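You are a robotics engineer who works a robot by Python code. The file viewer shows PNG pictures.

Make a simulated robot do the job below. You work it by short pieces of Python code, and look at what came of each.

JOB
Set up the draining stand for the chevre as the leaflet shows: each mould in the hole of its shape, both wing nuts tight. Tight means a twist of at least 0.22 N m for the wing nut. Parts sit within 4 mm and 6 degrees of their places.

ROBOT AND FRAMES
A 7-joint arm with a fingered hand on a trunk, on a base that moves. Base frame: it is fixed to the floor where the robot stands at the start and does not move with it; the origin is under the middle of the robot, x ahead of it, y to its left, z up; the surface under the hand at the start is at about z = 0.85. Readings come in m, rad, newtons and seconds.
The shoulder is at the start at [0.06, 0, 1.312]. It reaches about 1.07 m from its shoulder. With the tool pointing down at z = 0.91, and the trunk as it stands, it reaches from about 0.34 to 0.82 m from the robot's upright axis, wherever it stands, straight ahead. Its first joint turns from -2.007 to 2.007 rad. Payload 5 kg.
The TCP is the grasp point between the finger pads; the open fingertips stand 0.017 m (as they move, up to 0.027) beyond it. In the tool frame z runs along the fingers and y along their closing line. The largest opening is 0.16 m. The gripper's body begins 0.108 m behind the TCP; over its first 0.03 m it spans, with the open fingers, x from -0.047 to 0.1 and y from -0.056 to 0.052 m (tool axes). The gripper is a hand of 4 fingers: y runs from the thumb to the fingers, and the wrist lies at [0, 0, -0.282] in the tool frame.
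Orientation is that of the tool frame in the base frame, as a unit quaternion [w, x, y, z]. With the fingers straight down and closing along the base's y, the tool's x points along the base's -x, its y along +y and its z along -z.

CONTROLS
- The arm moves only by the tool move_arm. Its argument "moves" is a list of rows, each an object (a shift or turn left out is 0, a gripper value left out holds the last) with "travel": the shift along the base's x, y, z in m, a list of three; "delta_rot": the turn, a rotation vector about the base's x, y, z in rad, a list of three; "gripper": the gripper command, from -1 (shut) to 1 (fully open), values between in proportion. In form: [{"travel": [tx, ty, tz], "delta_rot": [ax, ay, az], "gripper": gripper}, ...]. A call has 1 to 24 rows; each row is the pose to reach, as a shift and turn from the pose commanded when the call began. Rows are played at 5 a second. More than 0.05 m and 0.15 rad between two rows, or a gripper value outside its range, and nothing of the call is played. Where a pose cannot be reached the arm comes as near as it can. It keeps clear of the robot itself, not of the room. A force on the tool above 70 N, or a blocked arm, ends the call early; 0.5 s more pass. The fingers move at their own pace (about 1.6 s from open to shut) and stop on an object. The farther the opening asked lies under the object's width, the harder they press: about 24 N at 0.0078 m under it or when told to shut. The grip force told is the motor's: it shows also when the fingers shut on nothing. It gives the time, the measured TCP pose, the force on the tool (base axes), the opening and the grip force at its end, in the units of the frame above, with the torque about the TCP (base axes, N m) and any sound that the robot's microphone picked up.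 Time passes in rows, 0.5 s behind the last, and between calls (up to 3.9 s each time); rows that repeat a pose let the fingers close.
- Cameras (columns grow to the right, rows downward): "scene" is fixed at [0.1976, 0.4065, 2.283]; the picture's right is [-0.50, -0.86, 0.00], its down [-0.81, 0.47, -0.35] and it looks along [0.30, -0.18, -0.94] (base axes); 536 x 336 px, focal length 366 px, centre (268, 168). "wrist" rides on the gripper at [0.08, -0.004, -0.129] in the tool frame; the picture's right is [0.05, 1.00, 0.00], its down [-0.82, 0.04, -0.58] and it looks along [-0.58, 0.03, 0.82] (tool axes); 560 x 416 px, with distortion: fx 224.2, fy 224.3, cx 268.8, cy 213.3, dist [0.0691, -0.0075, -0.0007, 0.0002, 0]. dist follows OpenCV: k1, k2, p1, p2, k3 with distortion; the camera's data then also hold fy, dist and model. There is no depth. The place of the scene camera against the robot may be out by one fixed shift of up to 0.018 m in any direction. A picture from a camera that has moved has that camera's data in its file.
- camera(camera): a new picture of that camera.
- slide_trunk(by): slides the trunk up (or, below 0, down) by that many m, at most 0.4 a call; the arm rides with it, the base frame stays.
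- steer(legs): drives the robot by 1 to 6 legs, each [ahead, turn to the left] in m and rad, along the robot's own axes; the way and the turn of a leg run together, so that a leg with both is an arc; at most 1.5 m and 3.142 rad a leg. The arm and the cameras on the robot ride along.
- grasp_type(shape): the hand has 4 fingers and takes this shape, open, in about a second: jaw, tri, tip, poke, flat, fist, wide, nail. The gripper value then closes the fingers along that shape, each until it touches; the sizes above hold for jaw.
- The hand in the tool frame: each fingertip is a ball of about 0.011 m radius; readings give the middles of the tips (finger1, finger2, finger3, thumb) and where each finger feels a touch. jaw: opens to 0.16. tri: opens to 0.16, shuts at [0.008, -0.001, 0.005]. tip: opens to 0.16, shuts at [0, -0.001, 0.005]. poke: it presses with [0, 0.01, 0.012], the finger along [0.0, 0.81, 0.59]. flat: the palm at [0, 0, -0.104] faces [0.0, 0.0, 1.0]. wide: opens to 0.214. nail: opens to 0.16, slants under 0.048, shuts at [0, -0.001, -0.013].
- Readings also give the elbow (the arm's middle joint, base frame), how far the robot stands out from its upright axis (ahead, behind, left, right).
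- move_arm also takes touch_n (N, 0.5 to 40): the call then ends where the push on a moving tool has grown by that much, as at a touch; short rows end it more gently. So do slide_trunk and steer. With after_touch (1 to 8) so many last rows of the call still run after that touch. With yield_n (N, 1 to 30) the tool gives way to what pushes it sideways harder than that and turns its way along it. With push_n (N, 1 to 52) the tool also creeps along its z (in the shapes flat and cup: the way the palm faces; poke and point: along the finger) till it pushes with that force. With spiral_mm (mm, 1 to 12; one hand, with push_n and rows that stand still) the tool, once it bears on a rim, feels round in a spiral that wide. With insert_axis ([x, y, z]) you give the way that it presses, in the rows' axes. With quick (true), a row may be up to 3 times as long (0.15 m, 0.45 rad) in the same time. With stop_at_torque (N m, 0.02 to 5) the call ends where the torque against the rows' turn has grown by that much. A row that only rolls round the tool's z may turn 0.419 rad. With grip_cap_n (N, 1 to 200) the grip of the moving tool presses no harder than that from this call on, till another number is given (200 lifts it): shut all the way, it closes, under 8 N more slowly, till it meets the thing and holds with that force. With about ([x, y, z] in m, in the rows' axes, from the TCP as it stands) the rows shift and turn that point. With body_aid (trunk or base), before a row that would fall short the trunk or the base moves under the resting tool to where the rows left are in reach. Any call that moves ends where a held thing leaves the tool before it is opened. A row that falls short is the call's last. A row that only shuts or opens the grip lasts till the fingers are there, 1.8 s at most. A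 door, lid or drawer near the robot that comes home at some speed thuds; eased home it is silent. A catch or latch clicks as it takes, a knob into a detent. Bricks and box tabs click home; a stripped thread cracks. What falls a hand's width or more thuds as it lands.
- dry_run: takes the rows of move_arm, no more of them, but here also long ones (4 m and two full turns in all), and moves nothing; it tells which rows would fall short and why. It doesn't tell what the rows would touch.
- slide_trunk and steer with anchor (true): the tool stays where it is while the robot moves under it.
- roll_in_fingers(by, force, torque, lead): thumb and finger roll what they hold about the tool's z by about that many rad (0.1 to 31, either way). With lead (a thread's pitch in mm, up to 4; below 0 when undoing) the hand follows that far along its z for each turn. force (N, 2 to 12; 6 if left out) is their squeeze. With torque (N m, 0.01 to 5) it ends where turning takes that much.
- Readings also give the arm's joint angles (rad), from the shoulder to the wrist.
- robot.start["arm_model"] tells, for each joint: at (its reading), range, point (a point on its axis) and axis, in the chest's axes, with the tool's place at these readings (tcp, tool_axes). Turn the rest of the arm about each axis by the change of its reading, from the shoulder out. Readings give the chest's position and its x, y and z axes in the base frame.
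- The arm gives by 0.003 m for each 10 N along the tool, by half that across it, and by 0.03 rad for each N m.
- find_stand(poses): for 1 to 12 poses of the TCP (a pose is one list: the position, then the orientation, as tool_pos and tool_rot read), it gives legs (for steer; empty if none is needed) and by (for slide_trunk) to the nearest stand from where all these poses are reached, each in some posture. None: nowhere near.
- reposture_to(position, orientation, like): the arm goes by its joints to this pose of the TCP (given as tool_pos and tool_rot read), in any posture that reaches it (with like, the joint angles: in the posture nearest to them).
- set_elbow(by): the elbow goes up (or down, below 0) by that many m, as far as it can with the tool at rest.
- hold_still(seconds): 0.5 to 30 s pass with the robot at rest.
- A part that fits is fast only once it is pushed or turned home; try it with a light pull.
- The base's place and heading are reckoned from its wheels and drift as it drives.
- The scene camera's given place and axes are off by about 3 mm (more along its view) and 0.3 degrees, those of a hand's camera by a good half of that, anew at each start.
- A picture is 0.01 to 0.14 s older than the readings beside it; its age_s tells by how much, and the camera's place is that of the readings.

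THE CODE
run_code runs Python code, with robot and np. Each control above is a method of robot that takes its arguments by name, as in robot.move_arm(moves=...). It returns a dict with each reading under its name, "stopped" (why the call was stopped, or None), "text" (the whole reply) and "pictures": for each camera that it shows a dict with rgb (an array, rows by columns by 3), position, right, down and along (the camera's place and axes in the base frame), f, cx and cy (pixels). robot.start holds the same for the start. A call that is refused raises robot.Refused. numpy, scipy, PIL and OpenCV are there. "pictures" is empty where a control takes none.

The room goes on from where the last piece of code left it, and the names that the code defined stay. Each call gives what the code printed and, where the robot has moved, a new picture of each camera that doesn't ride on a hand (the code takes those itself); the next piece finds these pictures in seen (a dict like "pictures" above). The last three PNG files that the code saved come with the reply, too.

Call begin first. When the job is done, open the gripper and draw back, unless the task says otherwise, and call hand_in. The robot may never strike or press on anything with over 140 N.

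Request:
begin()

```text
The code runs in /workdir/runs/start0.
t: 0.0
tool_pos: [0.382, -0.3447, 1.177]
tool_rot: [0.0, -0.001, 1.0, 0.0]
force: [-0.8, -0.5, -0.9]
moment: [0.02, -0.01, 0.01]
finger_gap: 0.1601
grasp_force: 0.0
shape: jaw
fingertips: [[0.0306, 0.0891, 0.0068], [-0.0004, 0.0901, 0.0066], [-0.0303, 0.0899, 0.0078], [-0.0003, -0.0924, 0.0034]]
joint angles: [1.063, 0.279, 0.276, 1.981, -0.377, 1.045, -2.588]
elbow: [0.1391, -0.12, 1.6747]
trunk travel left (down, up): [-0.921, 0.069]
robot x, y, heading: [-0.0027, -0.0011, 0.005]
stands out: [0.448, 0.302, 0.345, 0.453]
chest position: [0.0005, 0.0012, 1.3118]
chest axes: [[1.0, 0.0, 0.0], [0.0, 1.0, 0.0], [0.0, 0.0, 1.0]]
at 0 s; pictures: scene
```

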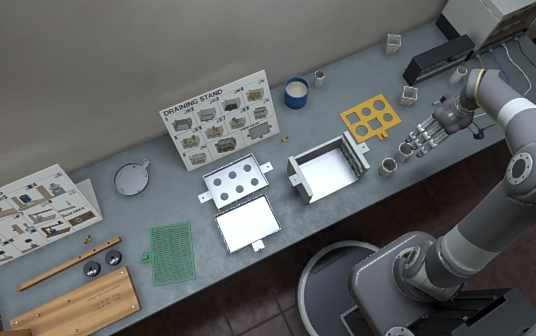

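```python
import cv2, json
from PIL import Image
print({k:v for k,v in robot.start.items() if k not in('pictures','text')})
p=robot.start['pictures']['scene']
print({k:v for k,v in p.items() if k!='rgb'})
def save(img,name,s=1):
    im=Image.fromarray(img)
    if s!=1: im=im.resize((int(im.width*s),int(im.height*s)),Image.LANCZOS)
    im.save(name)
save(p['rgb'],'scene.png',3)
w=robot.camera(camera='wrist')
pw=w['pictures']['wrist']
print({k:v for k,v in pw.items() if k!='rgb'})
save(pw['rgb'],'wrist.png',2)
```

```text
{'stopped': None, 't': 0.0, 'tool_pos': [0.382, -0.3447, 1.177], 'tool_rot': [0.0, -0.001, 1.0, 0.0], 'force': [-0.8, -0.5, -0.9], 'moment': [0.02, -0.01, 0.01], 'finger_gap': 0.1601, 'grasp_force': 0.0, 'shape': 'jaw', 'fingertips': [[0.0306, 0.0891, 0.0068], [-0.0004, 0.0901, 0.0066], [-0.0303, 0.0899, 0.0078], [-0.0003, -0.0924, 0.0034]], 'joint angles': [1.063, 0.279, 0.276, 1.981, -0.377, 1.045, -2.588], 'elbow': [0.1391, -0.12, 1.6747], 'trunk travel left (down, up)': [-0.921, 0.069], 'robot x, y, heading': [-0.0027, -0.0011, 0.005], 'stands out': [0.448, 0.302, 0.345, 0.453], 'chest position': [0.0005, 0.0012, 1.3118], 'chest axes': [[1.0, 0.0, 0.0], [0.0, 1.0, 0.0], [0.0, 0.0, 1.0]], 'arm_model': {'at': [1.06343, 0.27873, 0.27663, 1.98165, -0.37699, 1.04493, -2.58763], 'range': [[-1.95477, 1.95477], [-0.31416, 2.70526], [-2.56563, 2.56563], [0.03491, 2.56563], [-2.86234, 2.86234], [-2.86234, 2.86234], [-3.00197, 3.00197]], 'point': [[0.06, 0.0001, -0.0999], [0.06, 0.0001, 0.0001], [0.0755, -0.0278, 0.1117], [0.1389, -0.1196, 0.3616], [0.2272, -0.2049, 0.3134], [0.3816, -0.3448, 0.1459], [0.3816, -0.3448, 0.0759]], 'axis': [[0.0, 0.0, -1.0], [0.874, 0.486, 0.0], [0.1336, -0.2404, 0.9614], [0.7132, 0.697, 0.0751], [0.5775, -0.5234, -0.6265], [0.7364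, 0.4556, -0.5002], [0.0, 0.0, -1.0]], 'slides': [False, False, False, False, False, False, False], 'tcp': [0.3816, -0.3448, -0.1358], 'tool_axes': [[-1.0, -0.0001, 0.0], [-0.0001, 1.0, 0.0], [0.0, 0.0, -1.0]]}}
{'position': array([0.1976, 0.4065, 2.283 ]), 'right': array([-0.5036, -0.8639,  0.    ]), 'down': array([-0.8084,  0.4712, -0.3528]), 'along': array([ 0.3048, -0.1777, -0.9357]), 'f': 366.2, 'cx': 268.0, 'cy': 168.0, 'age_s': 0.069}
{'position': array([ 0.3013, -0.3508,  1.3034]), 'right': array([-5.080e-02,  9.987e-01, -2.000e-04]), 'down': array([0.8147, 0.0416, 0.5784]), 'along': array([ 0.5776,  0.0291, -0.8157]), 'f': 224.2, 'cx': 268.8, 'cy': 213.3, 'fy': 224.3, 'dist': array([ 0.0691, -0.0075, -0.0007,  0.0002,  0.    ]), 'model': 'radial', 'age_s': 0.027}
at 0 s; pictures: scene.png, wrist.png
```

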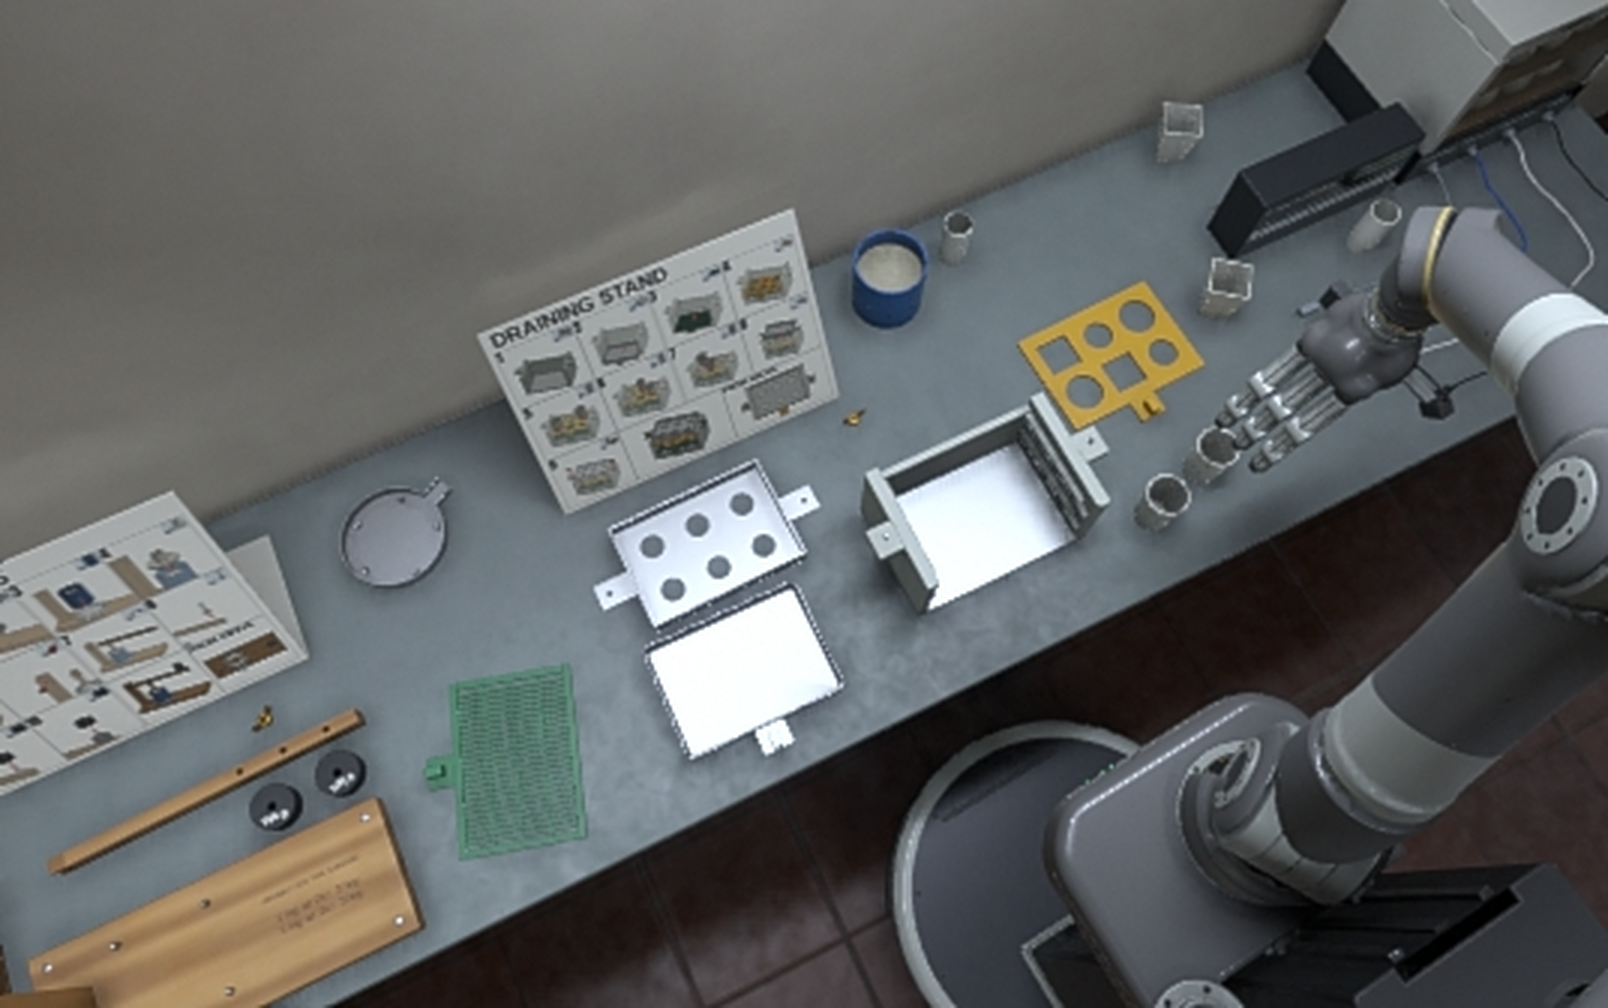

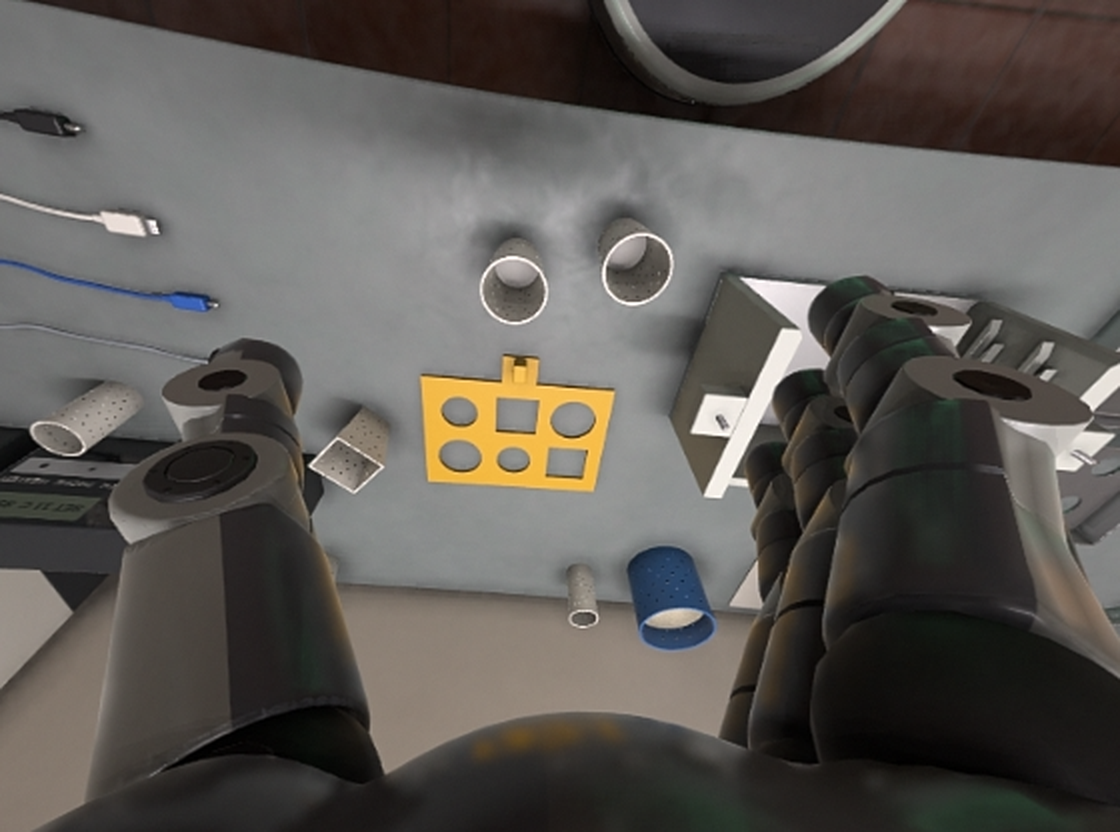

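```python
lib = r'''
import numpy as np, cv2, json, pickle
from PIL import Image
from scipy.spatial.transform import Rotation as Rot, Slerp
np.set_printoptions(precision=4, suppress=True, linewidth=150)
def save(img,name,s=1):
    im=Image.fromarray(np.ascontiguousarray(img))
    if s!=1: im=im.resize((int(im.width*s),int(im.height*s)),Image.LANCZOS)
    im.save(name)
def crop(p,box,name,s=4):
    img=p['rgb'] if isinstance(p,dict) else p
    x0,y0,x1,y1=box
    save(img[y0:y1,x0:x1],name,s)
def Kof(p):
    return np.array([[p['f'],0,p['cx']],[0,p.get('fy',p['f']),p['cy']],[0,0,1.]])
def Rof(p):
    return np.array([p['right'],p['down'],p['along']]).T
def ray(p,uv):
    uv=np.array(uv,float).reshape(-1,1,2)
    d=p.get('dist',None)
    n=cv2.undistortPoints(uv,Kof(p),None if d is None else np.array(d,float)).reshape(-1,2)
    v=np.c_[n,np.ones(len(n))]@Rof(p).T
    return v/np.linalg.norm(v,axis=1,keepdims=True)
def onz(p,uv,z):
    v=ray(p,uv); o=np.array(p['position'])
    r=o+v*((z-o[2])/v[:,2:3])
    return r[0] if np.ndim(uv)==1 else r
def proj(p,X):
    X=np.array(X,float); one=X.ndim==1
    Xc=(X.reshape(-1,3)-np.array(p['position']))@Rof(p)
    d=p.get('dist',None)
    uv,_=cv2.projectPoints(Xc,np.zeros(3),np.zeros(3),Kof(p),np.zeros(5) if d is None else np.array(d,float))
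    uv=uv.reshape(-1,2)
    return uv[0] if one else uv
def tri(obs):
    A=np.zeros((3,3));b=np.zeros(3)
    for p,uv in obs:
        v=ray(p,uv)[0];M=np.eye(3)-np.outer(v,v);A+=M;b+=M@np.array(p['position'])
    X=np.linalg.solve(A,b)
    return X,[np.round(proj(p,X)-np.array(uv),1) for p,uv in obs]
def q2R(q): return Rot.from_quat([q[1],q[2],q[3],q[0]])
def R2q(R):
    q=R.as_quat(); return [float(q[3]),float(q[0]),float(q[1]),float(q[2])]
R0=Rot.from_matrix(np.array([[-1,0,0],[0,1,0],[0,0,-1.]]))
def Rz(d): return Rot.from_euler('z',d,degrees=True)
def Ry(d): return Rot.from_euler('y',d,degrees=True)
def Rx(d): return Rot.from_euler('x',d,degrees=True)
'''
open('/workdir/lib.py','w').write(lib)
exec(lib)
S0=robot.start['pictures']['scene']
pts={'leafBL':(567,513),'leafBR':(838,398),'standFL':(925,612),'standFR':(1080,540),'tray':(745,670),'lid':(708,545),'mat':(518,760),'yellow':(1110,355),'nut1':(853,418),'nut2':(262,718),'blue':(885,300),'m1':(953,250),'m2':(1175,150),'m3':(1220,305),'m4':(1362,240),'m5':(1203,470),'m6':(1153,515),'edge1':(700,825),'edge2':(1300,520),'wall1':(300,495),'wall2':(1100,150),'disc':(393,535)}
for k,v in pts.items(): print(k,onz(S0,np.array(v)/3,0.85))
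print(robot.start['arm_model'])
```

```text
leafBL [0.8187 0.4256 0.85  ]
leafBR [0.7812 0.0093 0.85  ]
standFL [0.4484 0.072  0.85  ]
standFR [ 0.4272 -0.1673  0.85  ]
tray [0.5014 0.3194 0.85  ]
lid [0.6788 0.2787 0.85  ]
mat [0.5461 0.6275 0.85  ]
yellow [ 0.6401 -0.3718  0.85  ]
nut1 [0.743  0.0071 0.85  ]
nut2 [0.7623 0.892  0.85  ]
blue [ 0.8856 -0.1351  0.85  ]
m1 [ 0.908 -0.271  0.85 ]
m2 [ 0.8866 -0.6766  0.85  ]
m3 [ 0.6259 -0.5636  0.85  ]
m4 [ 0.6073 -0.8224  0.85  ]
m5 [ 0.4253 -0.3776  0.85  ]
m6 [ 0.4062 -0.2761  0.85  ]
edge1 [0.358  0.4641 0.85  ]
edge2 [ 0.2976 -0.4478  0.85  ]
wall1 [1.0309 0.7364 0.85  ]
wall2 [ 0.9465 -0.5737  0.85  ]
disc [0.9104 0.6471 0.85  ]
{'at': [1.06343, 0.27873, 0.27663, 1.98165, -0.37699, 1.04493, -2.58763], 'range': [[-1.95477, 1.95477], [-0.31416, 2.70526], [-2.56563, 2.56563], [0.03491, 2.56563], [-2.86234, 2.86234], [-2.86234, 2.86234], [-3.00197, 3.00197]], 'point': [[0.06, 0.0001, -0.0999], [0.06, 0.0001, 0.0001], [0.0755, -0.0278, 0.1117], [0.1389, -0.1196, 0.3616], [0.2272, -0.2049, 0.3134], [0.3816, -0.3448, 0.1459], [0.3816, -0.3448, 0.0759]], 'axis': [[0.0, 0.0, -1.0], [0.874, 0.486, 0.0], [0.1336, -0.2404, 0.9614], [0.7132, 0.697, 0.0751], [0.5775, -0.5234, -0.6265], [0.7364, 0.4556, -0.5002], [0.0, 0.0, -1.0]], 'slides': [False, False, False, False, False, False, False], 'tcp': [0.3816, -0.3448, -0.1358], 'tool_axes': [[-1.0, -0.0001, 0.0], [-0.0001, 1.0, 0.0], [0.0, 0.0, -1.0]]}
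at 0 s; pictures: none, as the robot has not moved
```

```python
lib2 = r'''
ST={'r':None,'grip':1.0}
LOG=[]
def upd(r):
    if 'tool_pos' in r: ST['r']=r
    return r
def pos(): return np.array(ST['r']['tool_pos'],float)
def rot(): return q2R(ST['r']['tool_rot'])
def brief(r=None):
    r=r or ST['r']
    e=(q2R(r['tool_rot'])*R0.inv()).as_euler('zyx',degrees=True)
    print('t',r['t'],'pos',r['tool_pos'],'zyx',np.round(e,1),'F',r['force'],'M',r['moment'],'gap',r['finger_gap'],'gf',r['grasp_force'],'stop',r['stopped'], {k:v for k,v in r.items() if k in('sound','sounds','touch','touches')})
def mv(moves,**kw):
    return upd(robot.move_arm(moves=moves,**kw))
def rows_to(p,R=None,step=0.04,rstep=0.12,grip=None,n=None):
    p0=pos();Rc=rot()
    d=np.array(p,float)-p0
    rv=np.zeros(3) if R is None else (R*Rc.inv()).as_rotvec()
    if n is None: n=max(1,int(np.ceil(np.linalg.norm(d)/step)),int(np.ceil(np.linalg.norm(rv)/rstep)))
    rows=[]
    for i in range(1,n+1):
        row={'travel':(d*i/n).tolist(),'delta_rot':(rv*i/n).tolist()}
        if grip is not None: row['gripper']=grip
        rows.append(row)
    return rows
def goto(p=None,R=None,step=0.04,rstep=0.12,grip=None,quiet=False,**kw):
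    if p is None: p=pos()
    if R is None: R=rot()
    for it in range(12):
        rows=rows_to(p,R,step,rstep,grip)
        last=len(rows)<=24
        r=mv(rows[:24],**kw)
        if r['stopped'] or last: break
    err=np.linalg.norm(np.array(p)-pos()); ae=(R*rot().inv()).magnitude()
    if not quiet or r['stopped'] or err>0.004:
        brief(r)
    if err>0.004 or ae>0.03: print('   err',round(err,4),round(ae,3))
    return r
def dry(poses):
    p0=pos();Rc=rot()
    rows=[{'travel':(np.array(p)-p0).tolist(),'delta_rot':(R*Rc.inv()).as_rotvec().tolist()} for p,R in poses]
    r=robot.dry_run(moves=rows); print(r['text']); return r
PICS={}
def cam(name=None,s=2,which='wrist',flip=False):
    r=robot.camera(camera=which); p=r['pictures'][which]
    p['tool_pos']=pos(); p['tool_R']=rot()
    if name:
        PICS[name]=p
        if s: save(p['rgb'][::-1,::-1] if flip else p['rgb'],name+'.png',s)
    return p
CAMP=np.array([0.08,-0.004,-0.129])
def g_of(gap): return float(np.clip(gap/0.16*2-1,-1,1))
'''
open('/workdir/lib2.py','w').write(lib2)
exec(lib2)
upd(robot.start)
ims=[]
for sh in ['flat','fist','wide','nail']:
    r=upd(robot.grasp_type(shape=sh)); print(r['text'])
    ims.append(cam()['rgb'])
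save(np.vstack([np.hstack(ims[:2]),np.hstack(ims[2:])]),'shapes.png',1.3)
for z in [1.0,1.05,1.1]:
    a=onz(S0,np.array((478,333))/3,z);b=onz(S0,np.array((793,209))/3,z);print(z,a,b,np.linalg.norm(a-b))
```

```text
t: 0.9
tool_pos: [0.382, -0.3447, 1.177]
tool_rot: [0.0, -0.001, 1.0, 0.0]
force: [-0.1, -0.2, 0.1]
moment: [0.02, -0.03, 0.01]
finger_gap: 0.0001
grasp_force: 0.0
shape: flat
fingertips: [[0.0307, 0.0147, 0.018], [-0.001, 0.0353, 0.0196], [-0.0304, 0.014, 0.0183], [0.0002, 0.0188, 0.0055]]
joint angles: [1.063, 0.279, 0.276, 1.981, -0.377, 1.045, -2.588]
elbow: [0.1391, -0.12, 1.6747]
trunk travel left (down, up): [-0.921, 0.069]
robot x, y, heading: [-0.0027, -0.0011, 0.005]
stands out: [0.448, 0.302, 0.345, 0.409]
chest position: [0.0005, 0.0012, 1.3118]
chest axes: [[1.0, 0.0, 0.0], [0.0, 1.0, 0.0], [0.0, 0.0, 1.0]]
t: 1.8
tool_pos: [0.382, -0.3447, 1.177]
tool_rot: [0.0, -0.001, 1.0, -0.001]
force: [0.3, 0.8, 0.1]
moment: [-0.03, -0.01, 0.01]
finger_gap: 0.0001
grasp_force: 0.1
shape: fist
fingertips: [[0.0293, -0.0492, -0.1154], [0.0004, 0.0029, 0.0121], [-0.0304, -0.0501, -0.1174], [0.0003, -0.0089, 0.0017]]
joint angles: [1.063, 0.278, 0.276, 1.983, -0.377, 1.044, -2.587]
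elbow: [0.1391, -0.12, 1.6747]
trunk travel left (down, up): [-0.921, 0.069]
robot x, y, heading: [-0.0027, -0.0011, 0.005]
stands out: [0.448, 0.302, 0.345, 0.41]
chest position: [0.0006, 0.0013, 1.3118]
chest axes: [[1.0, 0.0, 0.0], [0.0, 1.0, 0.0], [0.0, 0.0, 1.0]]
t: 2.7
tool_pos: [0.382, -0.3444, 1.1768]
tool_rot: [0.0, -0.001, 1.0, 0.001]
force: [0.0, 0.7, 0.4]
moment: [0.06, 0.03, -0.01]
finger_gap: 0.1814
grasp_force: 0.0
shape: wide
fingertips: [[0.0311, 0.0958, 0.0022], [-0.0002, 0.0827, 0.0076], [-0.03, 0.0879, 0.0054], [-0.0002, -0.1088, -0.0075]]
joint angles: [1.063, 0.279, 0.278, 1.981, -0.377, 1.045, -2.588]
elbow: [0.1391, -0.12, 1.6747]
trunk travel left (down, up): [-0.921, 0.069]
robot x, y, heading: [-0.0027, -0.0011, 0.005]
stands out: [0.448, 0.302, 0.345, 0.469]
chest position: [0.0006, 0.0013, 1.3118]
chest axes: [[1.0, 0.0, -0.0001], [0.0, 1.0, 0.0], [0.0001, 0.0, 1.0]]
t: 3.8
tool_pos: [0.382, -0.3447, 1.177]
tool_rot: [0.0, -0.001, 1.0, 0.0]
force: [0.4, 0.6, 0.2]
moment: [0.02, -0.02, 0.05]
finger_gap: 0.1593
grasp_force: 0.1
shape: nail
fingertips: [[0.0295, 0.1244, -0.0152], [-0.0007, 0.0907, 0.006], [-0.0307, 0.123, -0.0138], [-0.0001, -0.094, 0.0037]]
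joint angles: [1.063, 0.279, 0.278, 1.981, -0.377, 1.045, -2.588]
elbow: [0.1391, -0.12, 1.6747]
trunk travel left (down, up): [-0.921, 0.069]
robot x, y, heading: [-0.0027, -0.0011, 0.005]
stands out: [0.448, 0.302, 0.345, 0.456]
chest position: [0.0005, 0.0012, 1.3118]
chest axes: [[1.0, 0.0, 0.0], [0.0, 1.0, 0.0001], [0.0, -0.0001, 1.0]]
1.0 [1.0426 0.4142 1.    ] [ 1.0015 -0.0444  1.    ] 0.46051527707530154
1.05 [1.0096 0.4139 1.05  ] [ 0.9702 -0.0269  1.05  ] 0.4425684619125852
1.1 [0.9767 0.4136 1.1   ] [ 0.9388 -0.0093  1.1   ] 0.4246216467498689
at 4 s; pictures: scene, shapes.png
```

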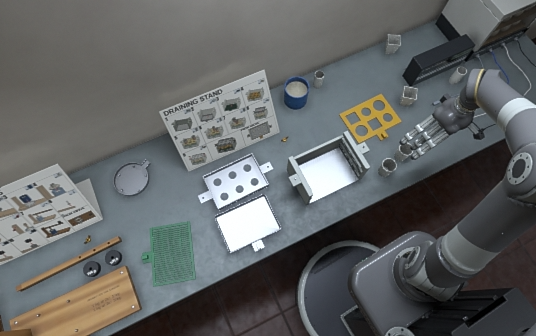

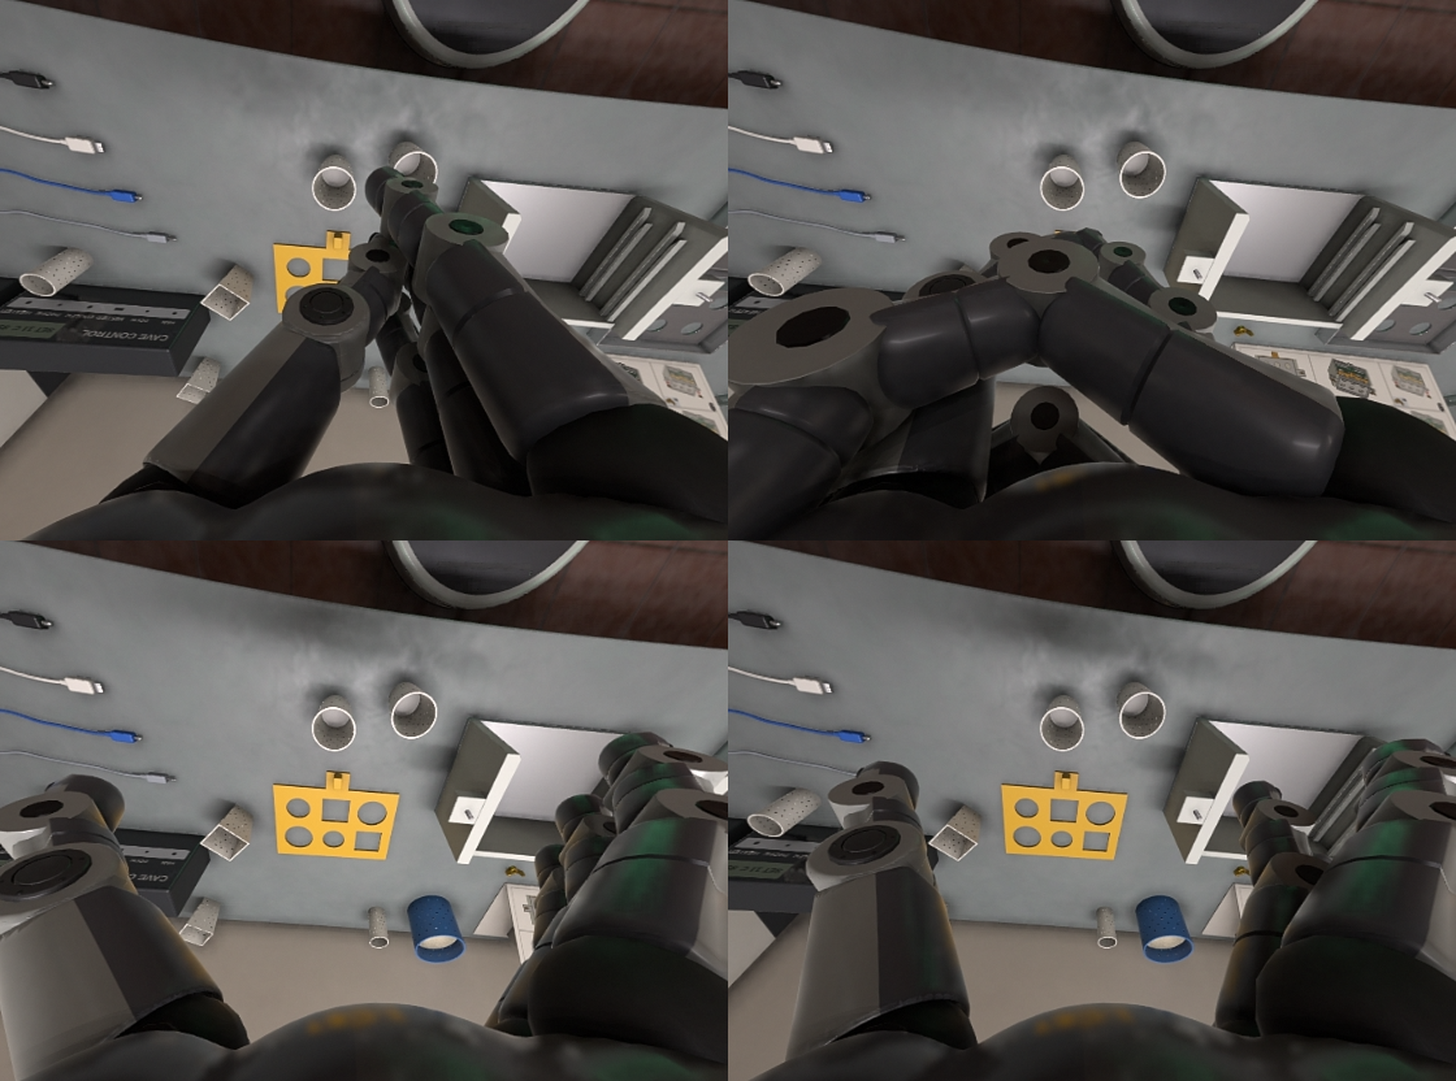

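```python
upd(robot.grasp_type(shape='wide'))
Rl=Rz(-5)*Ry(-25)*R0
print(Rl.as_matrix())
def campose(c,R): return np.array(c)-R.apply(CAMP)
dry([([0.55,0.0,1.177],R0),(campose([0.6,0.235,1.16],Rl),Rl)])
goto([0.55,0.0,1.177],R0)
goto(campose([0.6,0.235,1.16],Rl),Rl)
p=cam('leaf0',2.5,flip=True)
print(ST['r']['joint angles'])
```

```text
[[-0.9029  0.0872  0.421 ]
 [ 0.079   0.9962 -0.0368]
 [-0.4226 -0.     -0.9063]]
every row is in reach
fingertips at the last pose, as now bent (base frame): [[0.706, 0.346, 1.071], [0.732, 0.346, 1.086], [0.759, 0.343, 1.1], [0.709, 0.109, 1.091]]
t 7.8 pos [0.5483, -0.0001, 1.1758] zyx [ 0.   0.1 -0. ] F [-0.1, 0.6, -0.2] M [0.01, -0.06, 0.02] gap 0.2049 gf 0.2 stop None {}
t 10.1 pos [0.727, 0.2289, 1.0769] zyx [ -5.9 -24.9  -2.2] F [0.0, -0.1, 0.3] M [0.04, -0.02, -0.01] gap 0.2049 gf 0.1 stop None {}
[-0.262, 0.737, 0.204, 1.602, -0.862, 0.604, -0.674]
at 11 s; pictures: scene, leaf0.png
```

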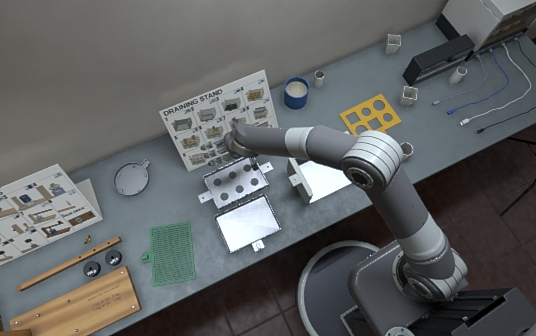

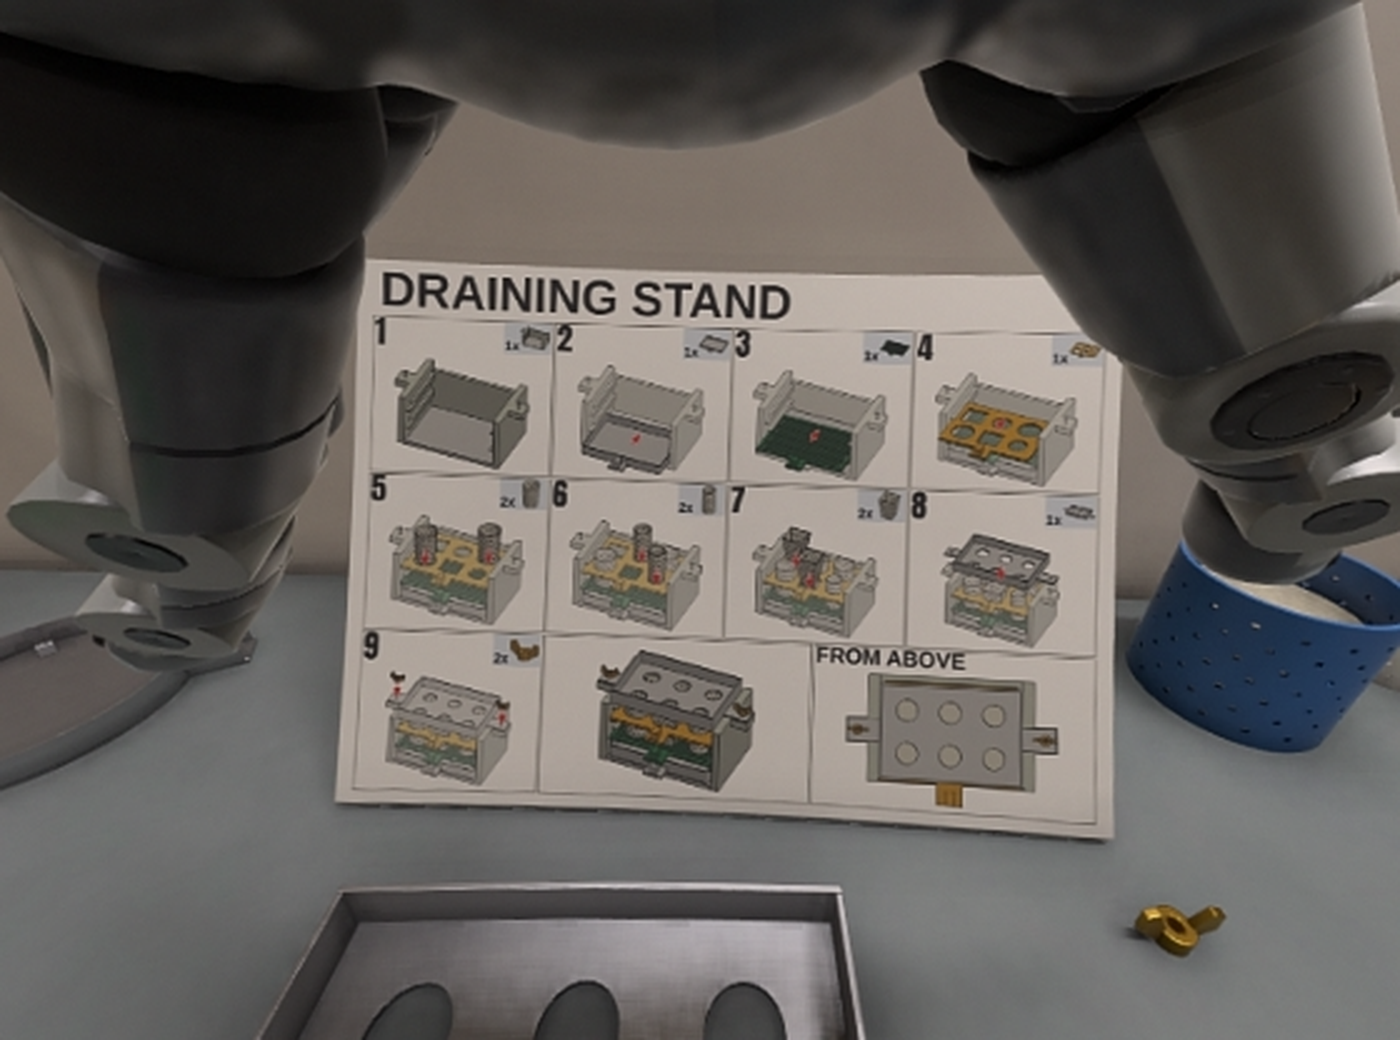

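```python
P=PICS['leaf0']
def unflip(u,v,s): return np.array([559-(u/s-0.3),415-(v/s-0.3)])
BL=tri([(P,unflip(335,801,2.5)),(S0,np.array((567,513))/3)]);print(BL)
BR=tri([(P,unflip(1113,838,2.5)),(S0,np.array((838,398))/3)]);print(BR)
TL=tri([(P,unflip(367,259,2.5)),(S0,np.array((478,333))/3)]);print(TL)
BL,BR,TL=BL[0],BR[0],TL[0]
ex=(BR-BL)/np.linalg.norm(BR-BL); ey=TL-BL; ey-=ex*(ex@ey); H=np.linalg.norm(ey); ey/=H; nn=np.cross(ex,ey)
print(ex,ey,nn,H,np.linalg.norm(BR-BL))
def rect(p,O,ex,ey,u0,u1,v0,v1,res):
    us=np.arange(u0,u1,res);vs=np.arange(v1,v0,-res)
    U,V=np.meshgrid(us,vs)
    X=O+U[...,None]*ex+V[...,None]*ey
    uv=proj(p,X.reshape(-1,3)).reshape(U.shape+(2,)).astype(np.float32)
    return cv2.remap(p['rgb'],uv[...,0],uv[...,1],cv2.INTER_CUBIC)
for i,(u,v) in enumerate([(0.11,0.18),(0.31,0.18),(0.21,0.10)]):
    c=BL+ex*u+ey*v+nn*0.225
    goto(campose(c,Rl),Rl)
    p=cam('leaf%d'%(i+1),0)
    save(rect(p,BL,ex,ey,u-0.13 if i<2 else 0,u+0.13 if i<2 else 0.42,0.08 if i<2 else 0,0.28 if i<2 else 0.19,0.0002 if i<2 else 0.00026),'leaf%d.png'%(i+1))
```

```text
(array([0.8056, 0.4271, 0.8682]), [array([-2.9,  4.2]), array([0.2, 1.2])])
(array([0.7837, 0.0067, 0.8415]), [array([0.6, 0.8]), array([0.2, 0.1])])
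(array([0.9632, 0.4172, 1.116 ]), [array([-3.2,  1.1]), array([-0.6,  1.1])])
[-0.052  -0.9966 -0.0635] [ 0.5345 -0.0815  0.8412] [-0.8435  0.0098  0.537 ] 0.2934620162174899 0.4217676594724809
t 14.0 pos [0.8334, 0.2951, 1.053] zyx [ -5.2 -25.1  -2.5] F [0.4, -0.5, -0.5] M [0.03, 0.0, -0.01] gap 0.2049 gf 0.0 stop None {}
t 17.7 pos [0.8247, 0.0999, 1.0344] zyx [ -5.6 -25.   -2.1] F [1.0, -0.1, -0.3] M [-0.01, 0.03, 0.02] gap 0.2049 gf 0.1 stop None {}
   err 0.004 0.006
t 21.2 pos [0.785, 0.2057, 0.9783] zyx [ -5.9 -24.6  -2.7] F [0.4, -0.5, 0.3] M [0.01, 0.02, -0.04] gap 0.2049 gf 0.1 stop None {}
at 22 s; pictures: scene, leaf1.png, leaf2.png, leaf3.png
```

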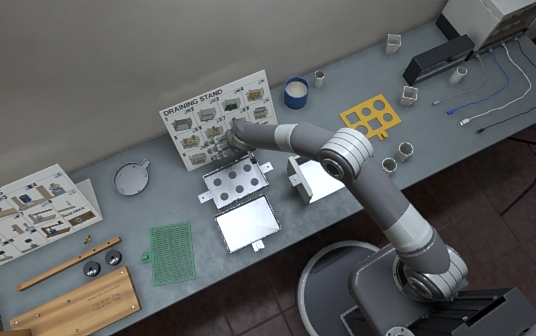

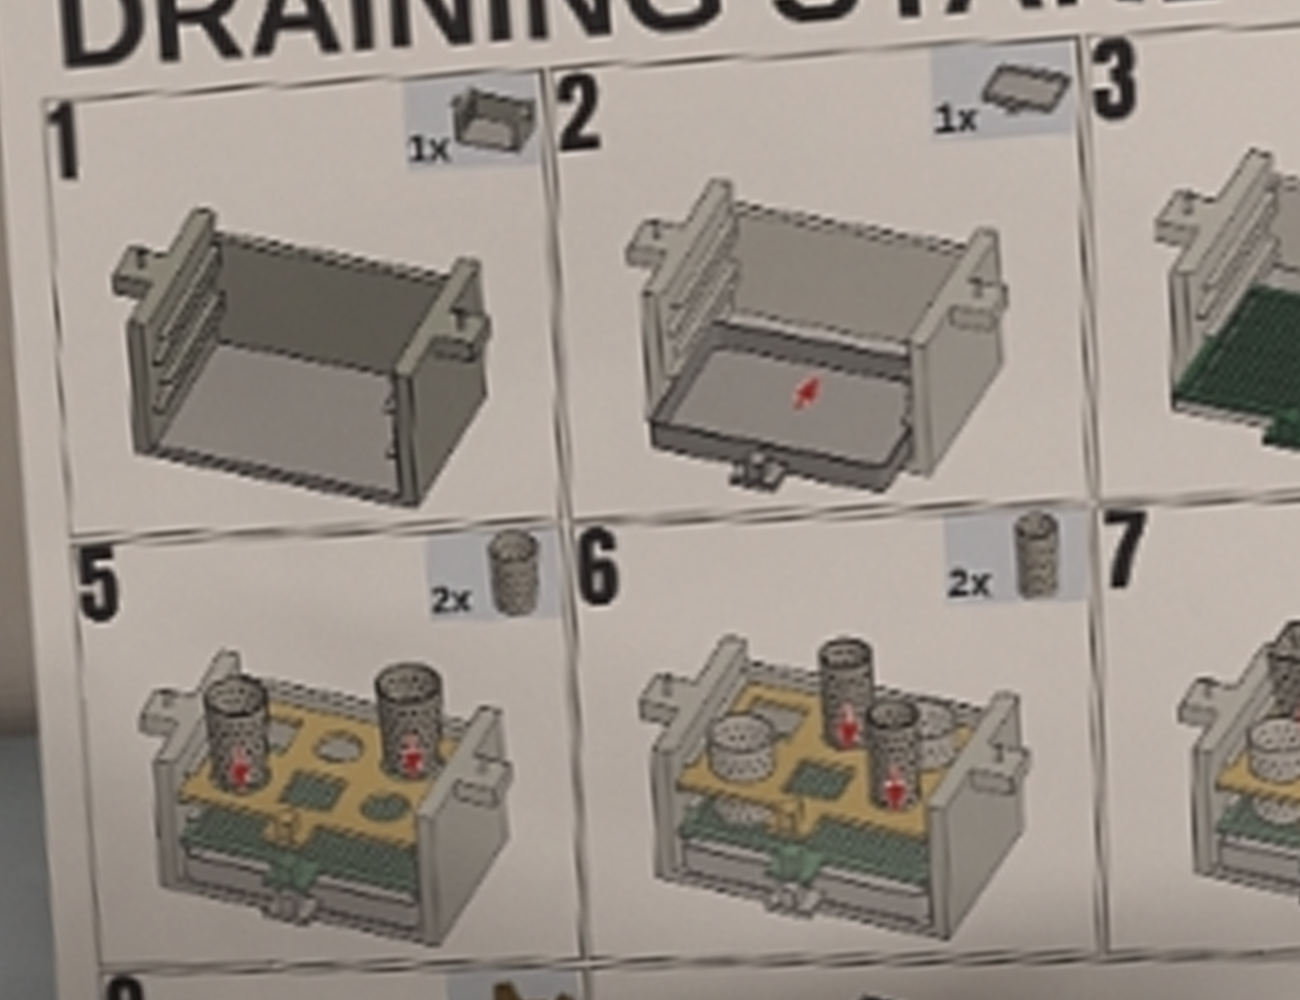

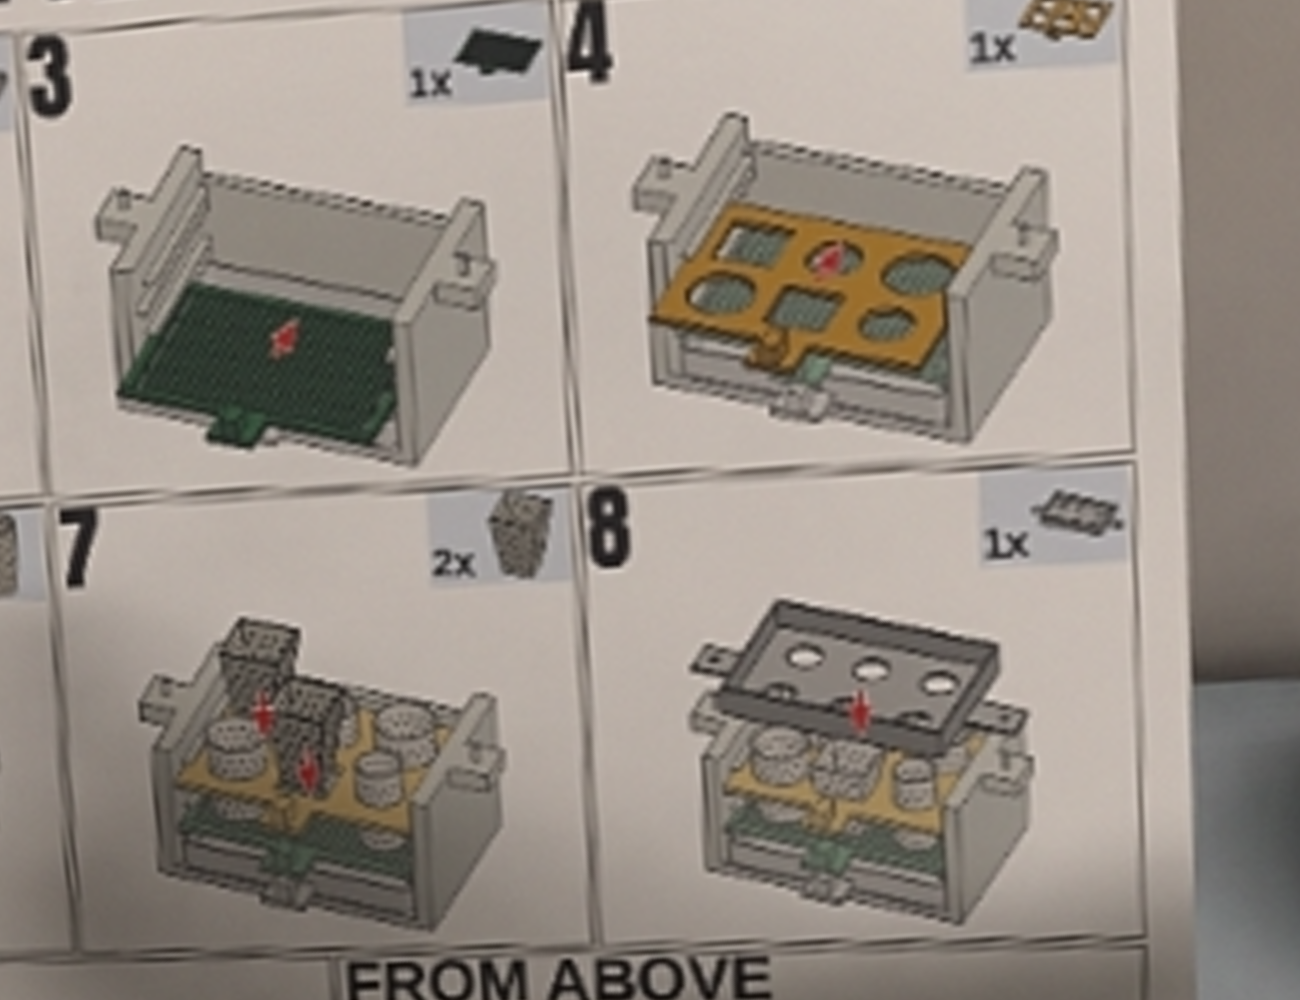

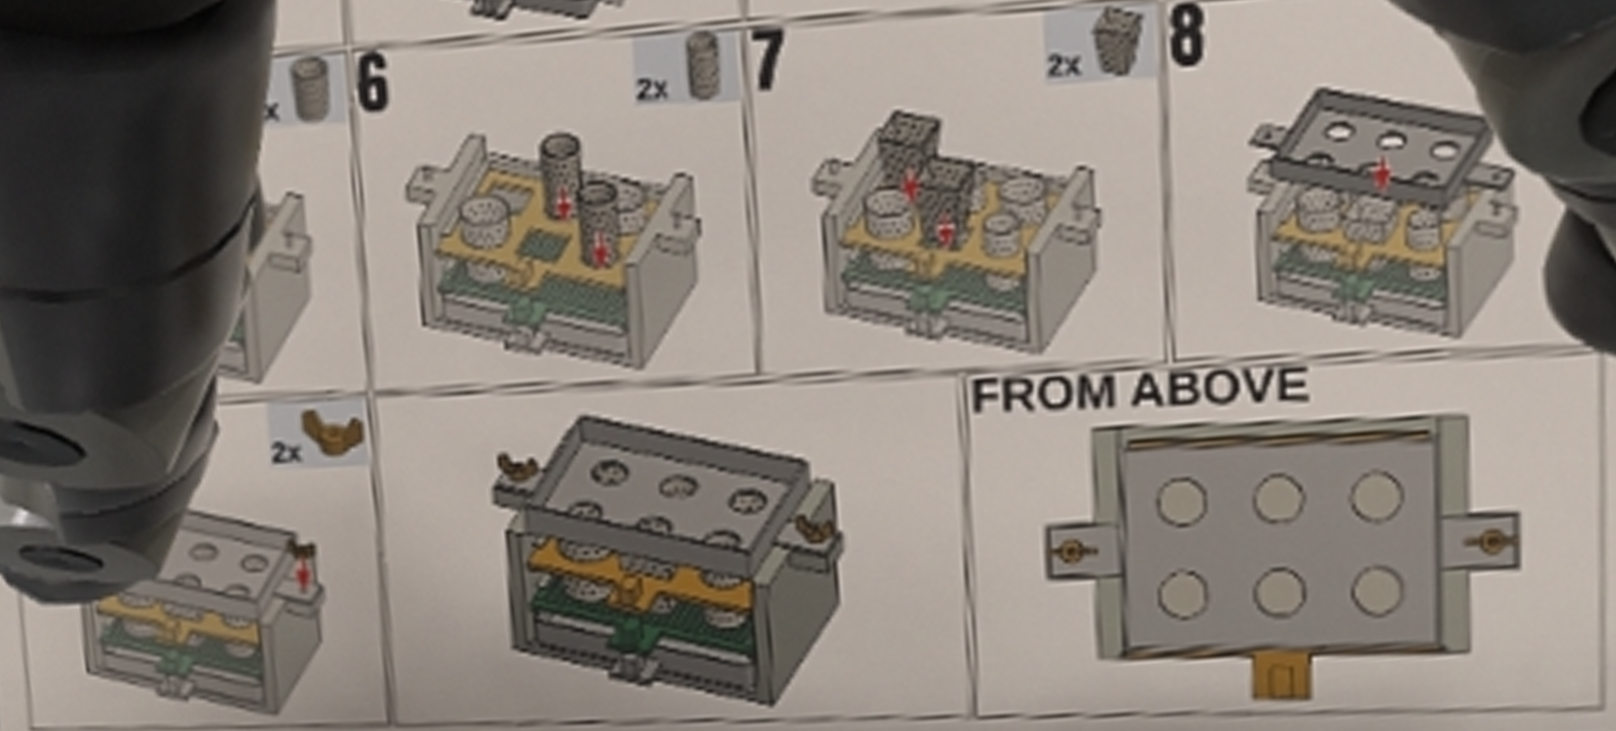

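```python
goto([0.70,0.2,1.10],Rl)
Rs=Ry(15)*R0
def look(c,R,name,s=2.5,wait=True):
    goto(campose(c,R),R,quiet=True)
    upd(robot.hold_still(seconds=0.5))
    return cam(name,s,flip=True)
look([0.55,0.28,1.20],Rs,'a1')
look([0.42,0.28,1.18],Rs,'a2')
look([0.42,0.0,1.25],Rs,'a3')
brief()
```

```text
t 25.0 pos [0.7013, 0.1989, 1.0998] zyx [ -4.9 -25.   -2. ] F [0.6, 0.5, -0.3] M [-0.02, 0.07, -0.02] gap 0.2049 gf 0.0 stop None {}
t 26.9 pos [0.5954, 0.2878, 1.055] zyx [ 0.1 14.8 -0.1] F [-0.3, -0.7, 0.4] M [0.04, -0.02, -0.02] gap 0.2049 gf 0.0 stop None {}
   err 0.0041 0.004
t 30.0 pos [0.4616, 0.2807, 1.0337] zyx [-0.1 15.2 -0.1] F [0.1, 0.8, -0.2] M [0.03, 0.02, 0.0] gap 0.2049 gf 0.0 stop None {}
   err 0.0041 0.004
t 34.6 pos [0.4623, 0.0039, 1.1036] zyx [ 0.2 14.6 -0. ] F [-0.2, 0.7, 0.2] M [0.01, -0.01, 0.0] gap 0.2049 gf 0.0 stop None {}
at 35 s; pictures: scene, a1.png, a2.png, a3.png
```

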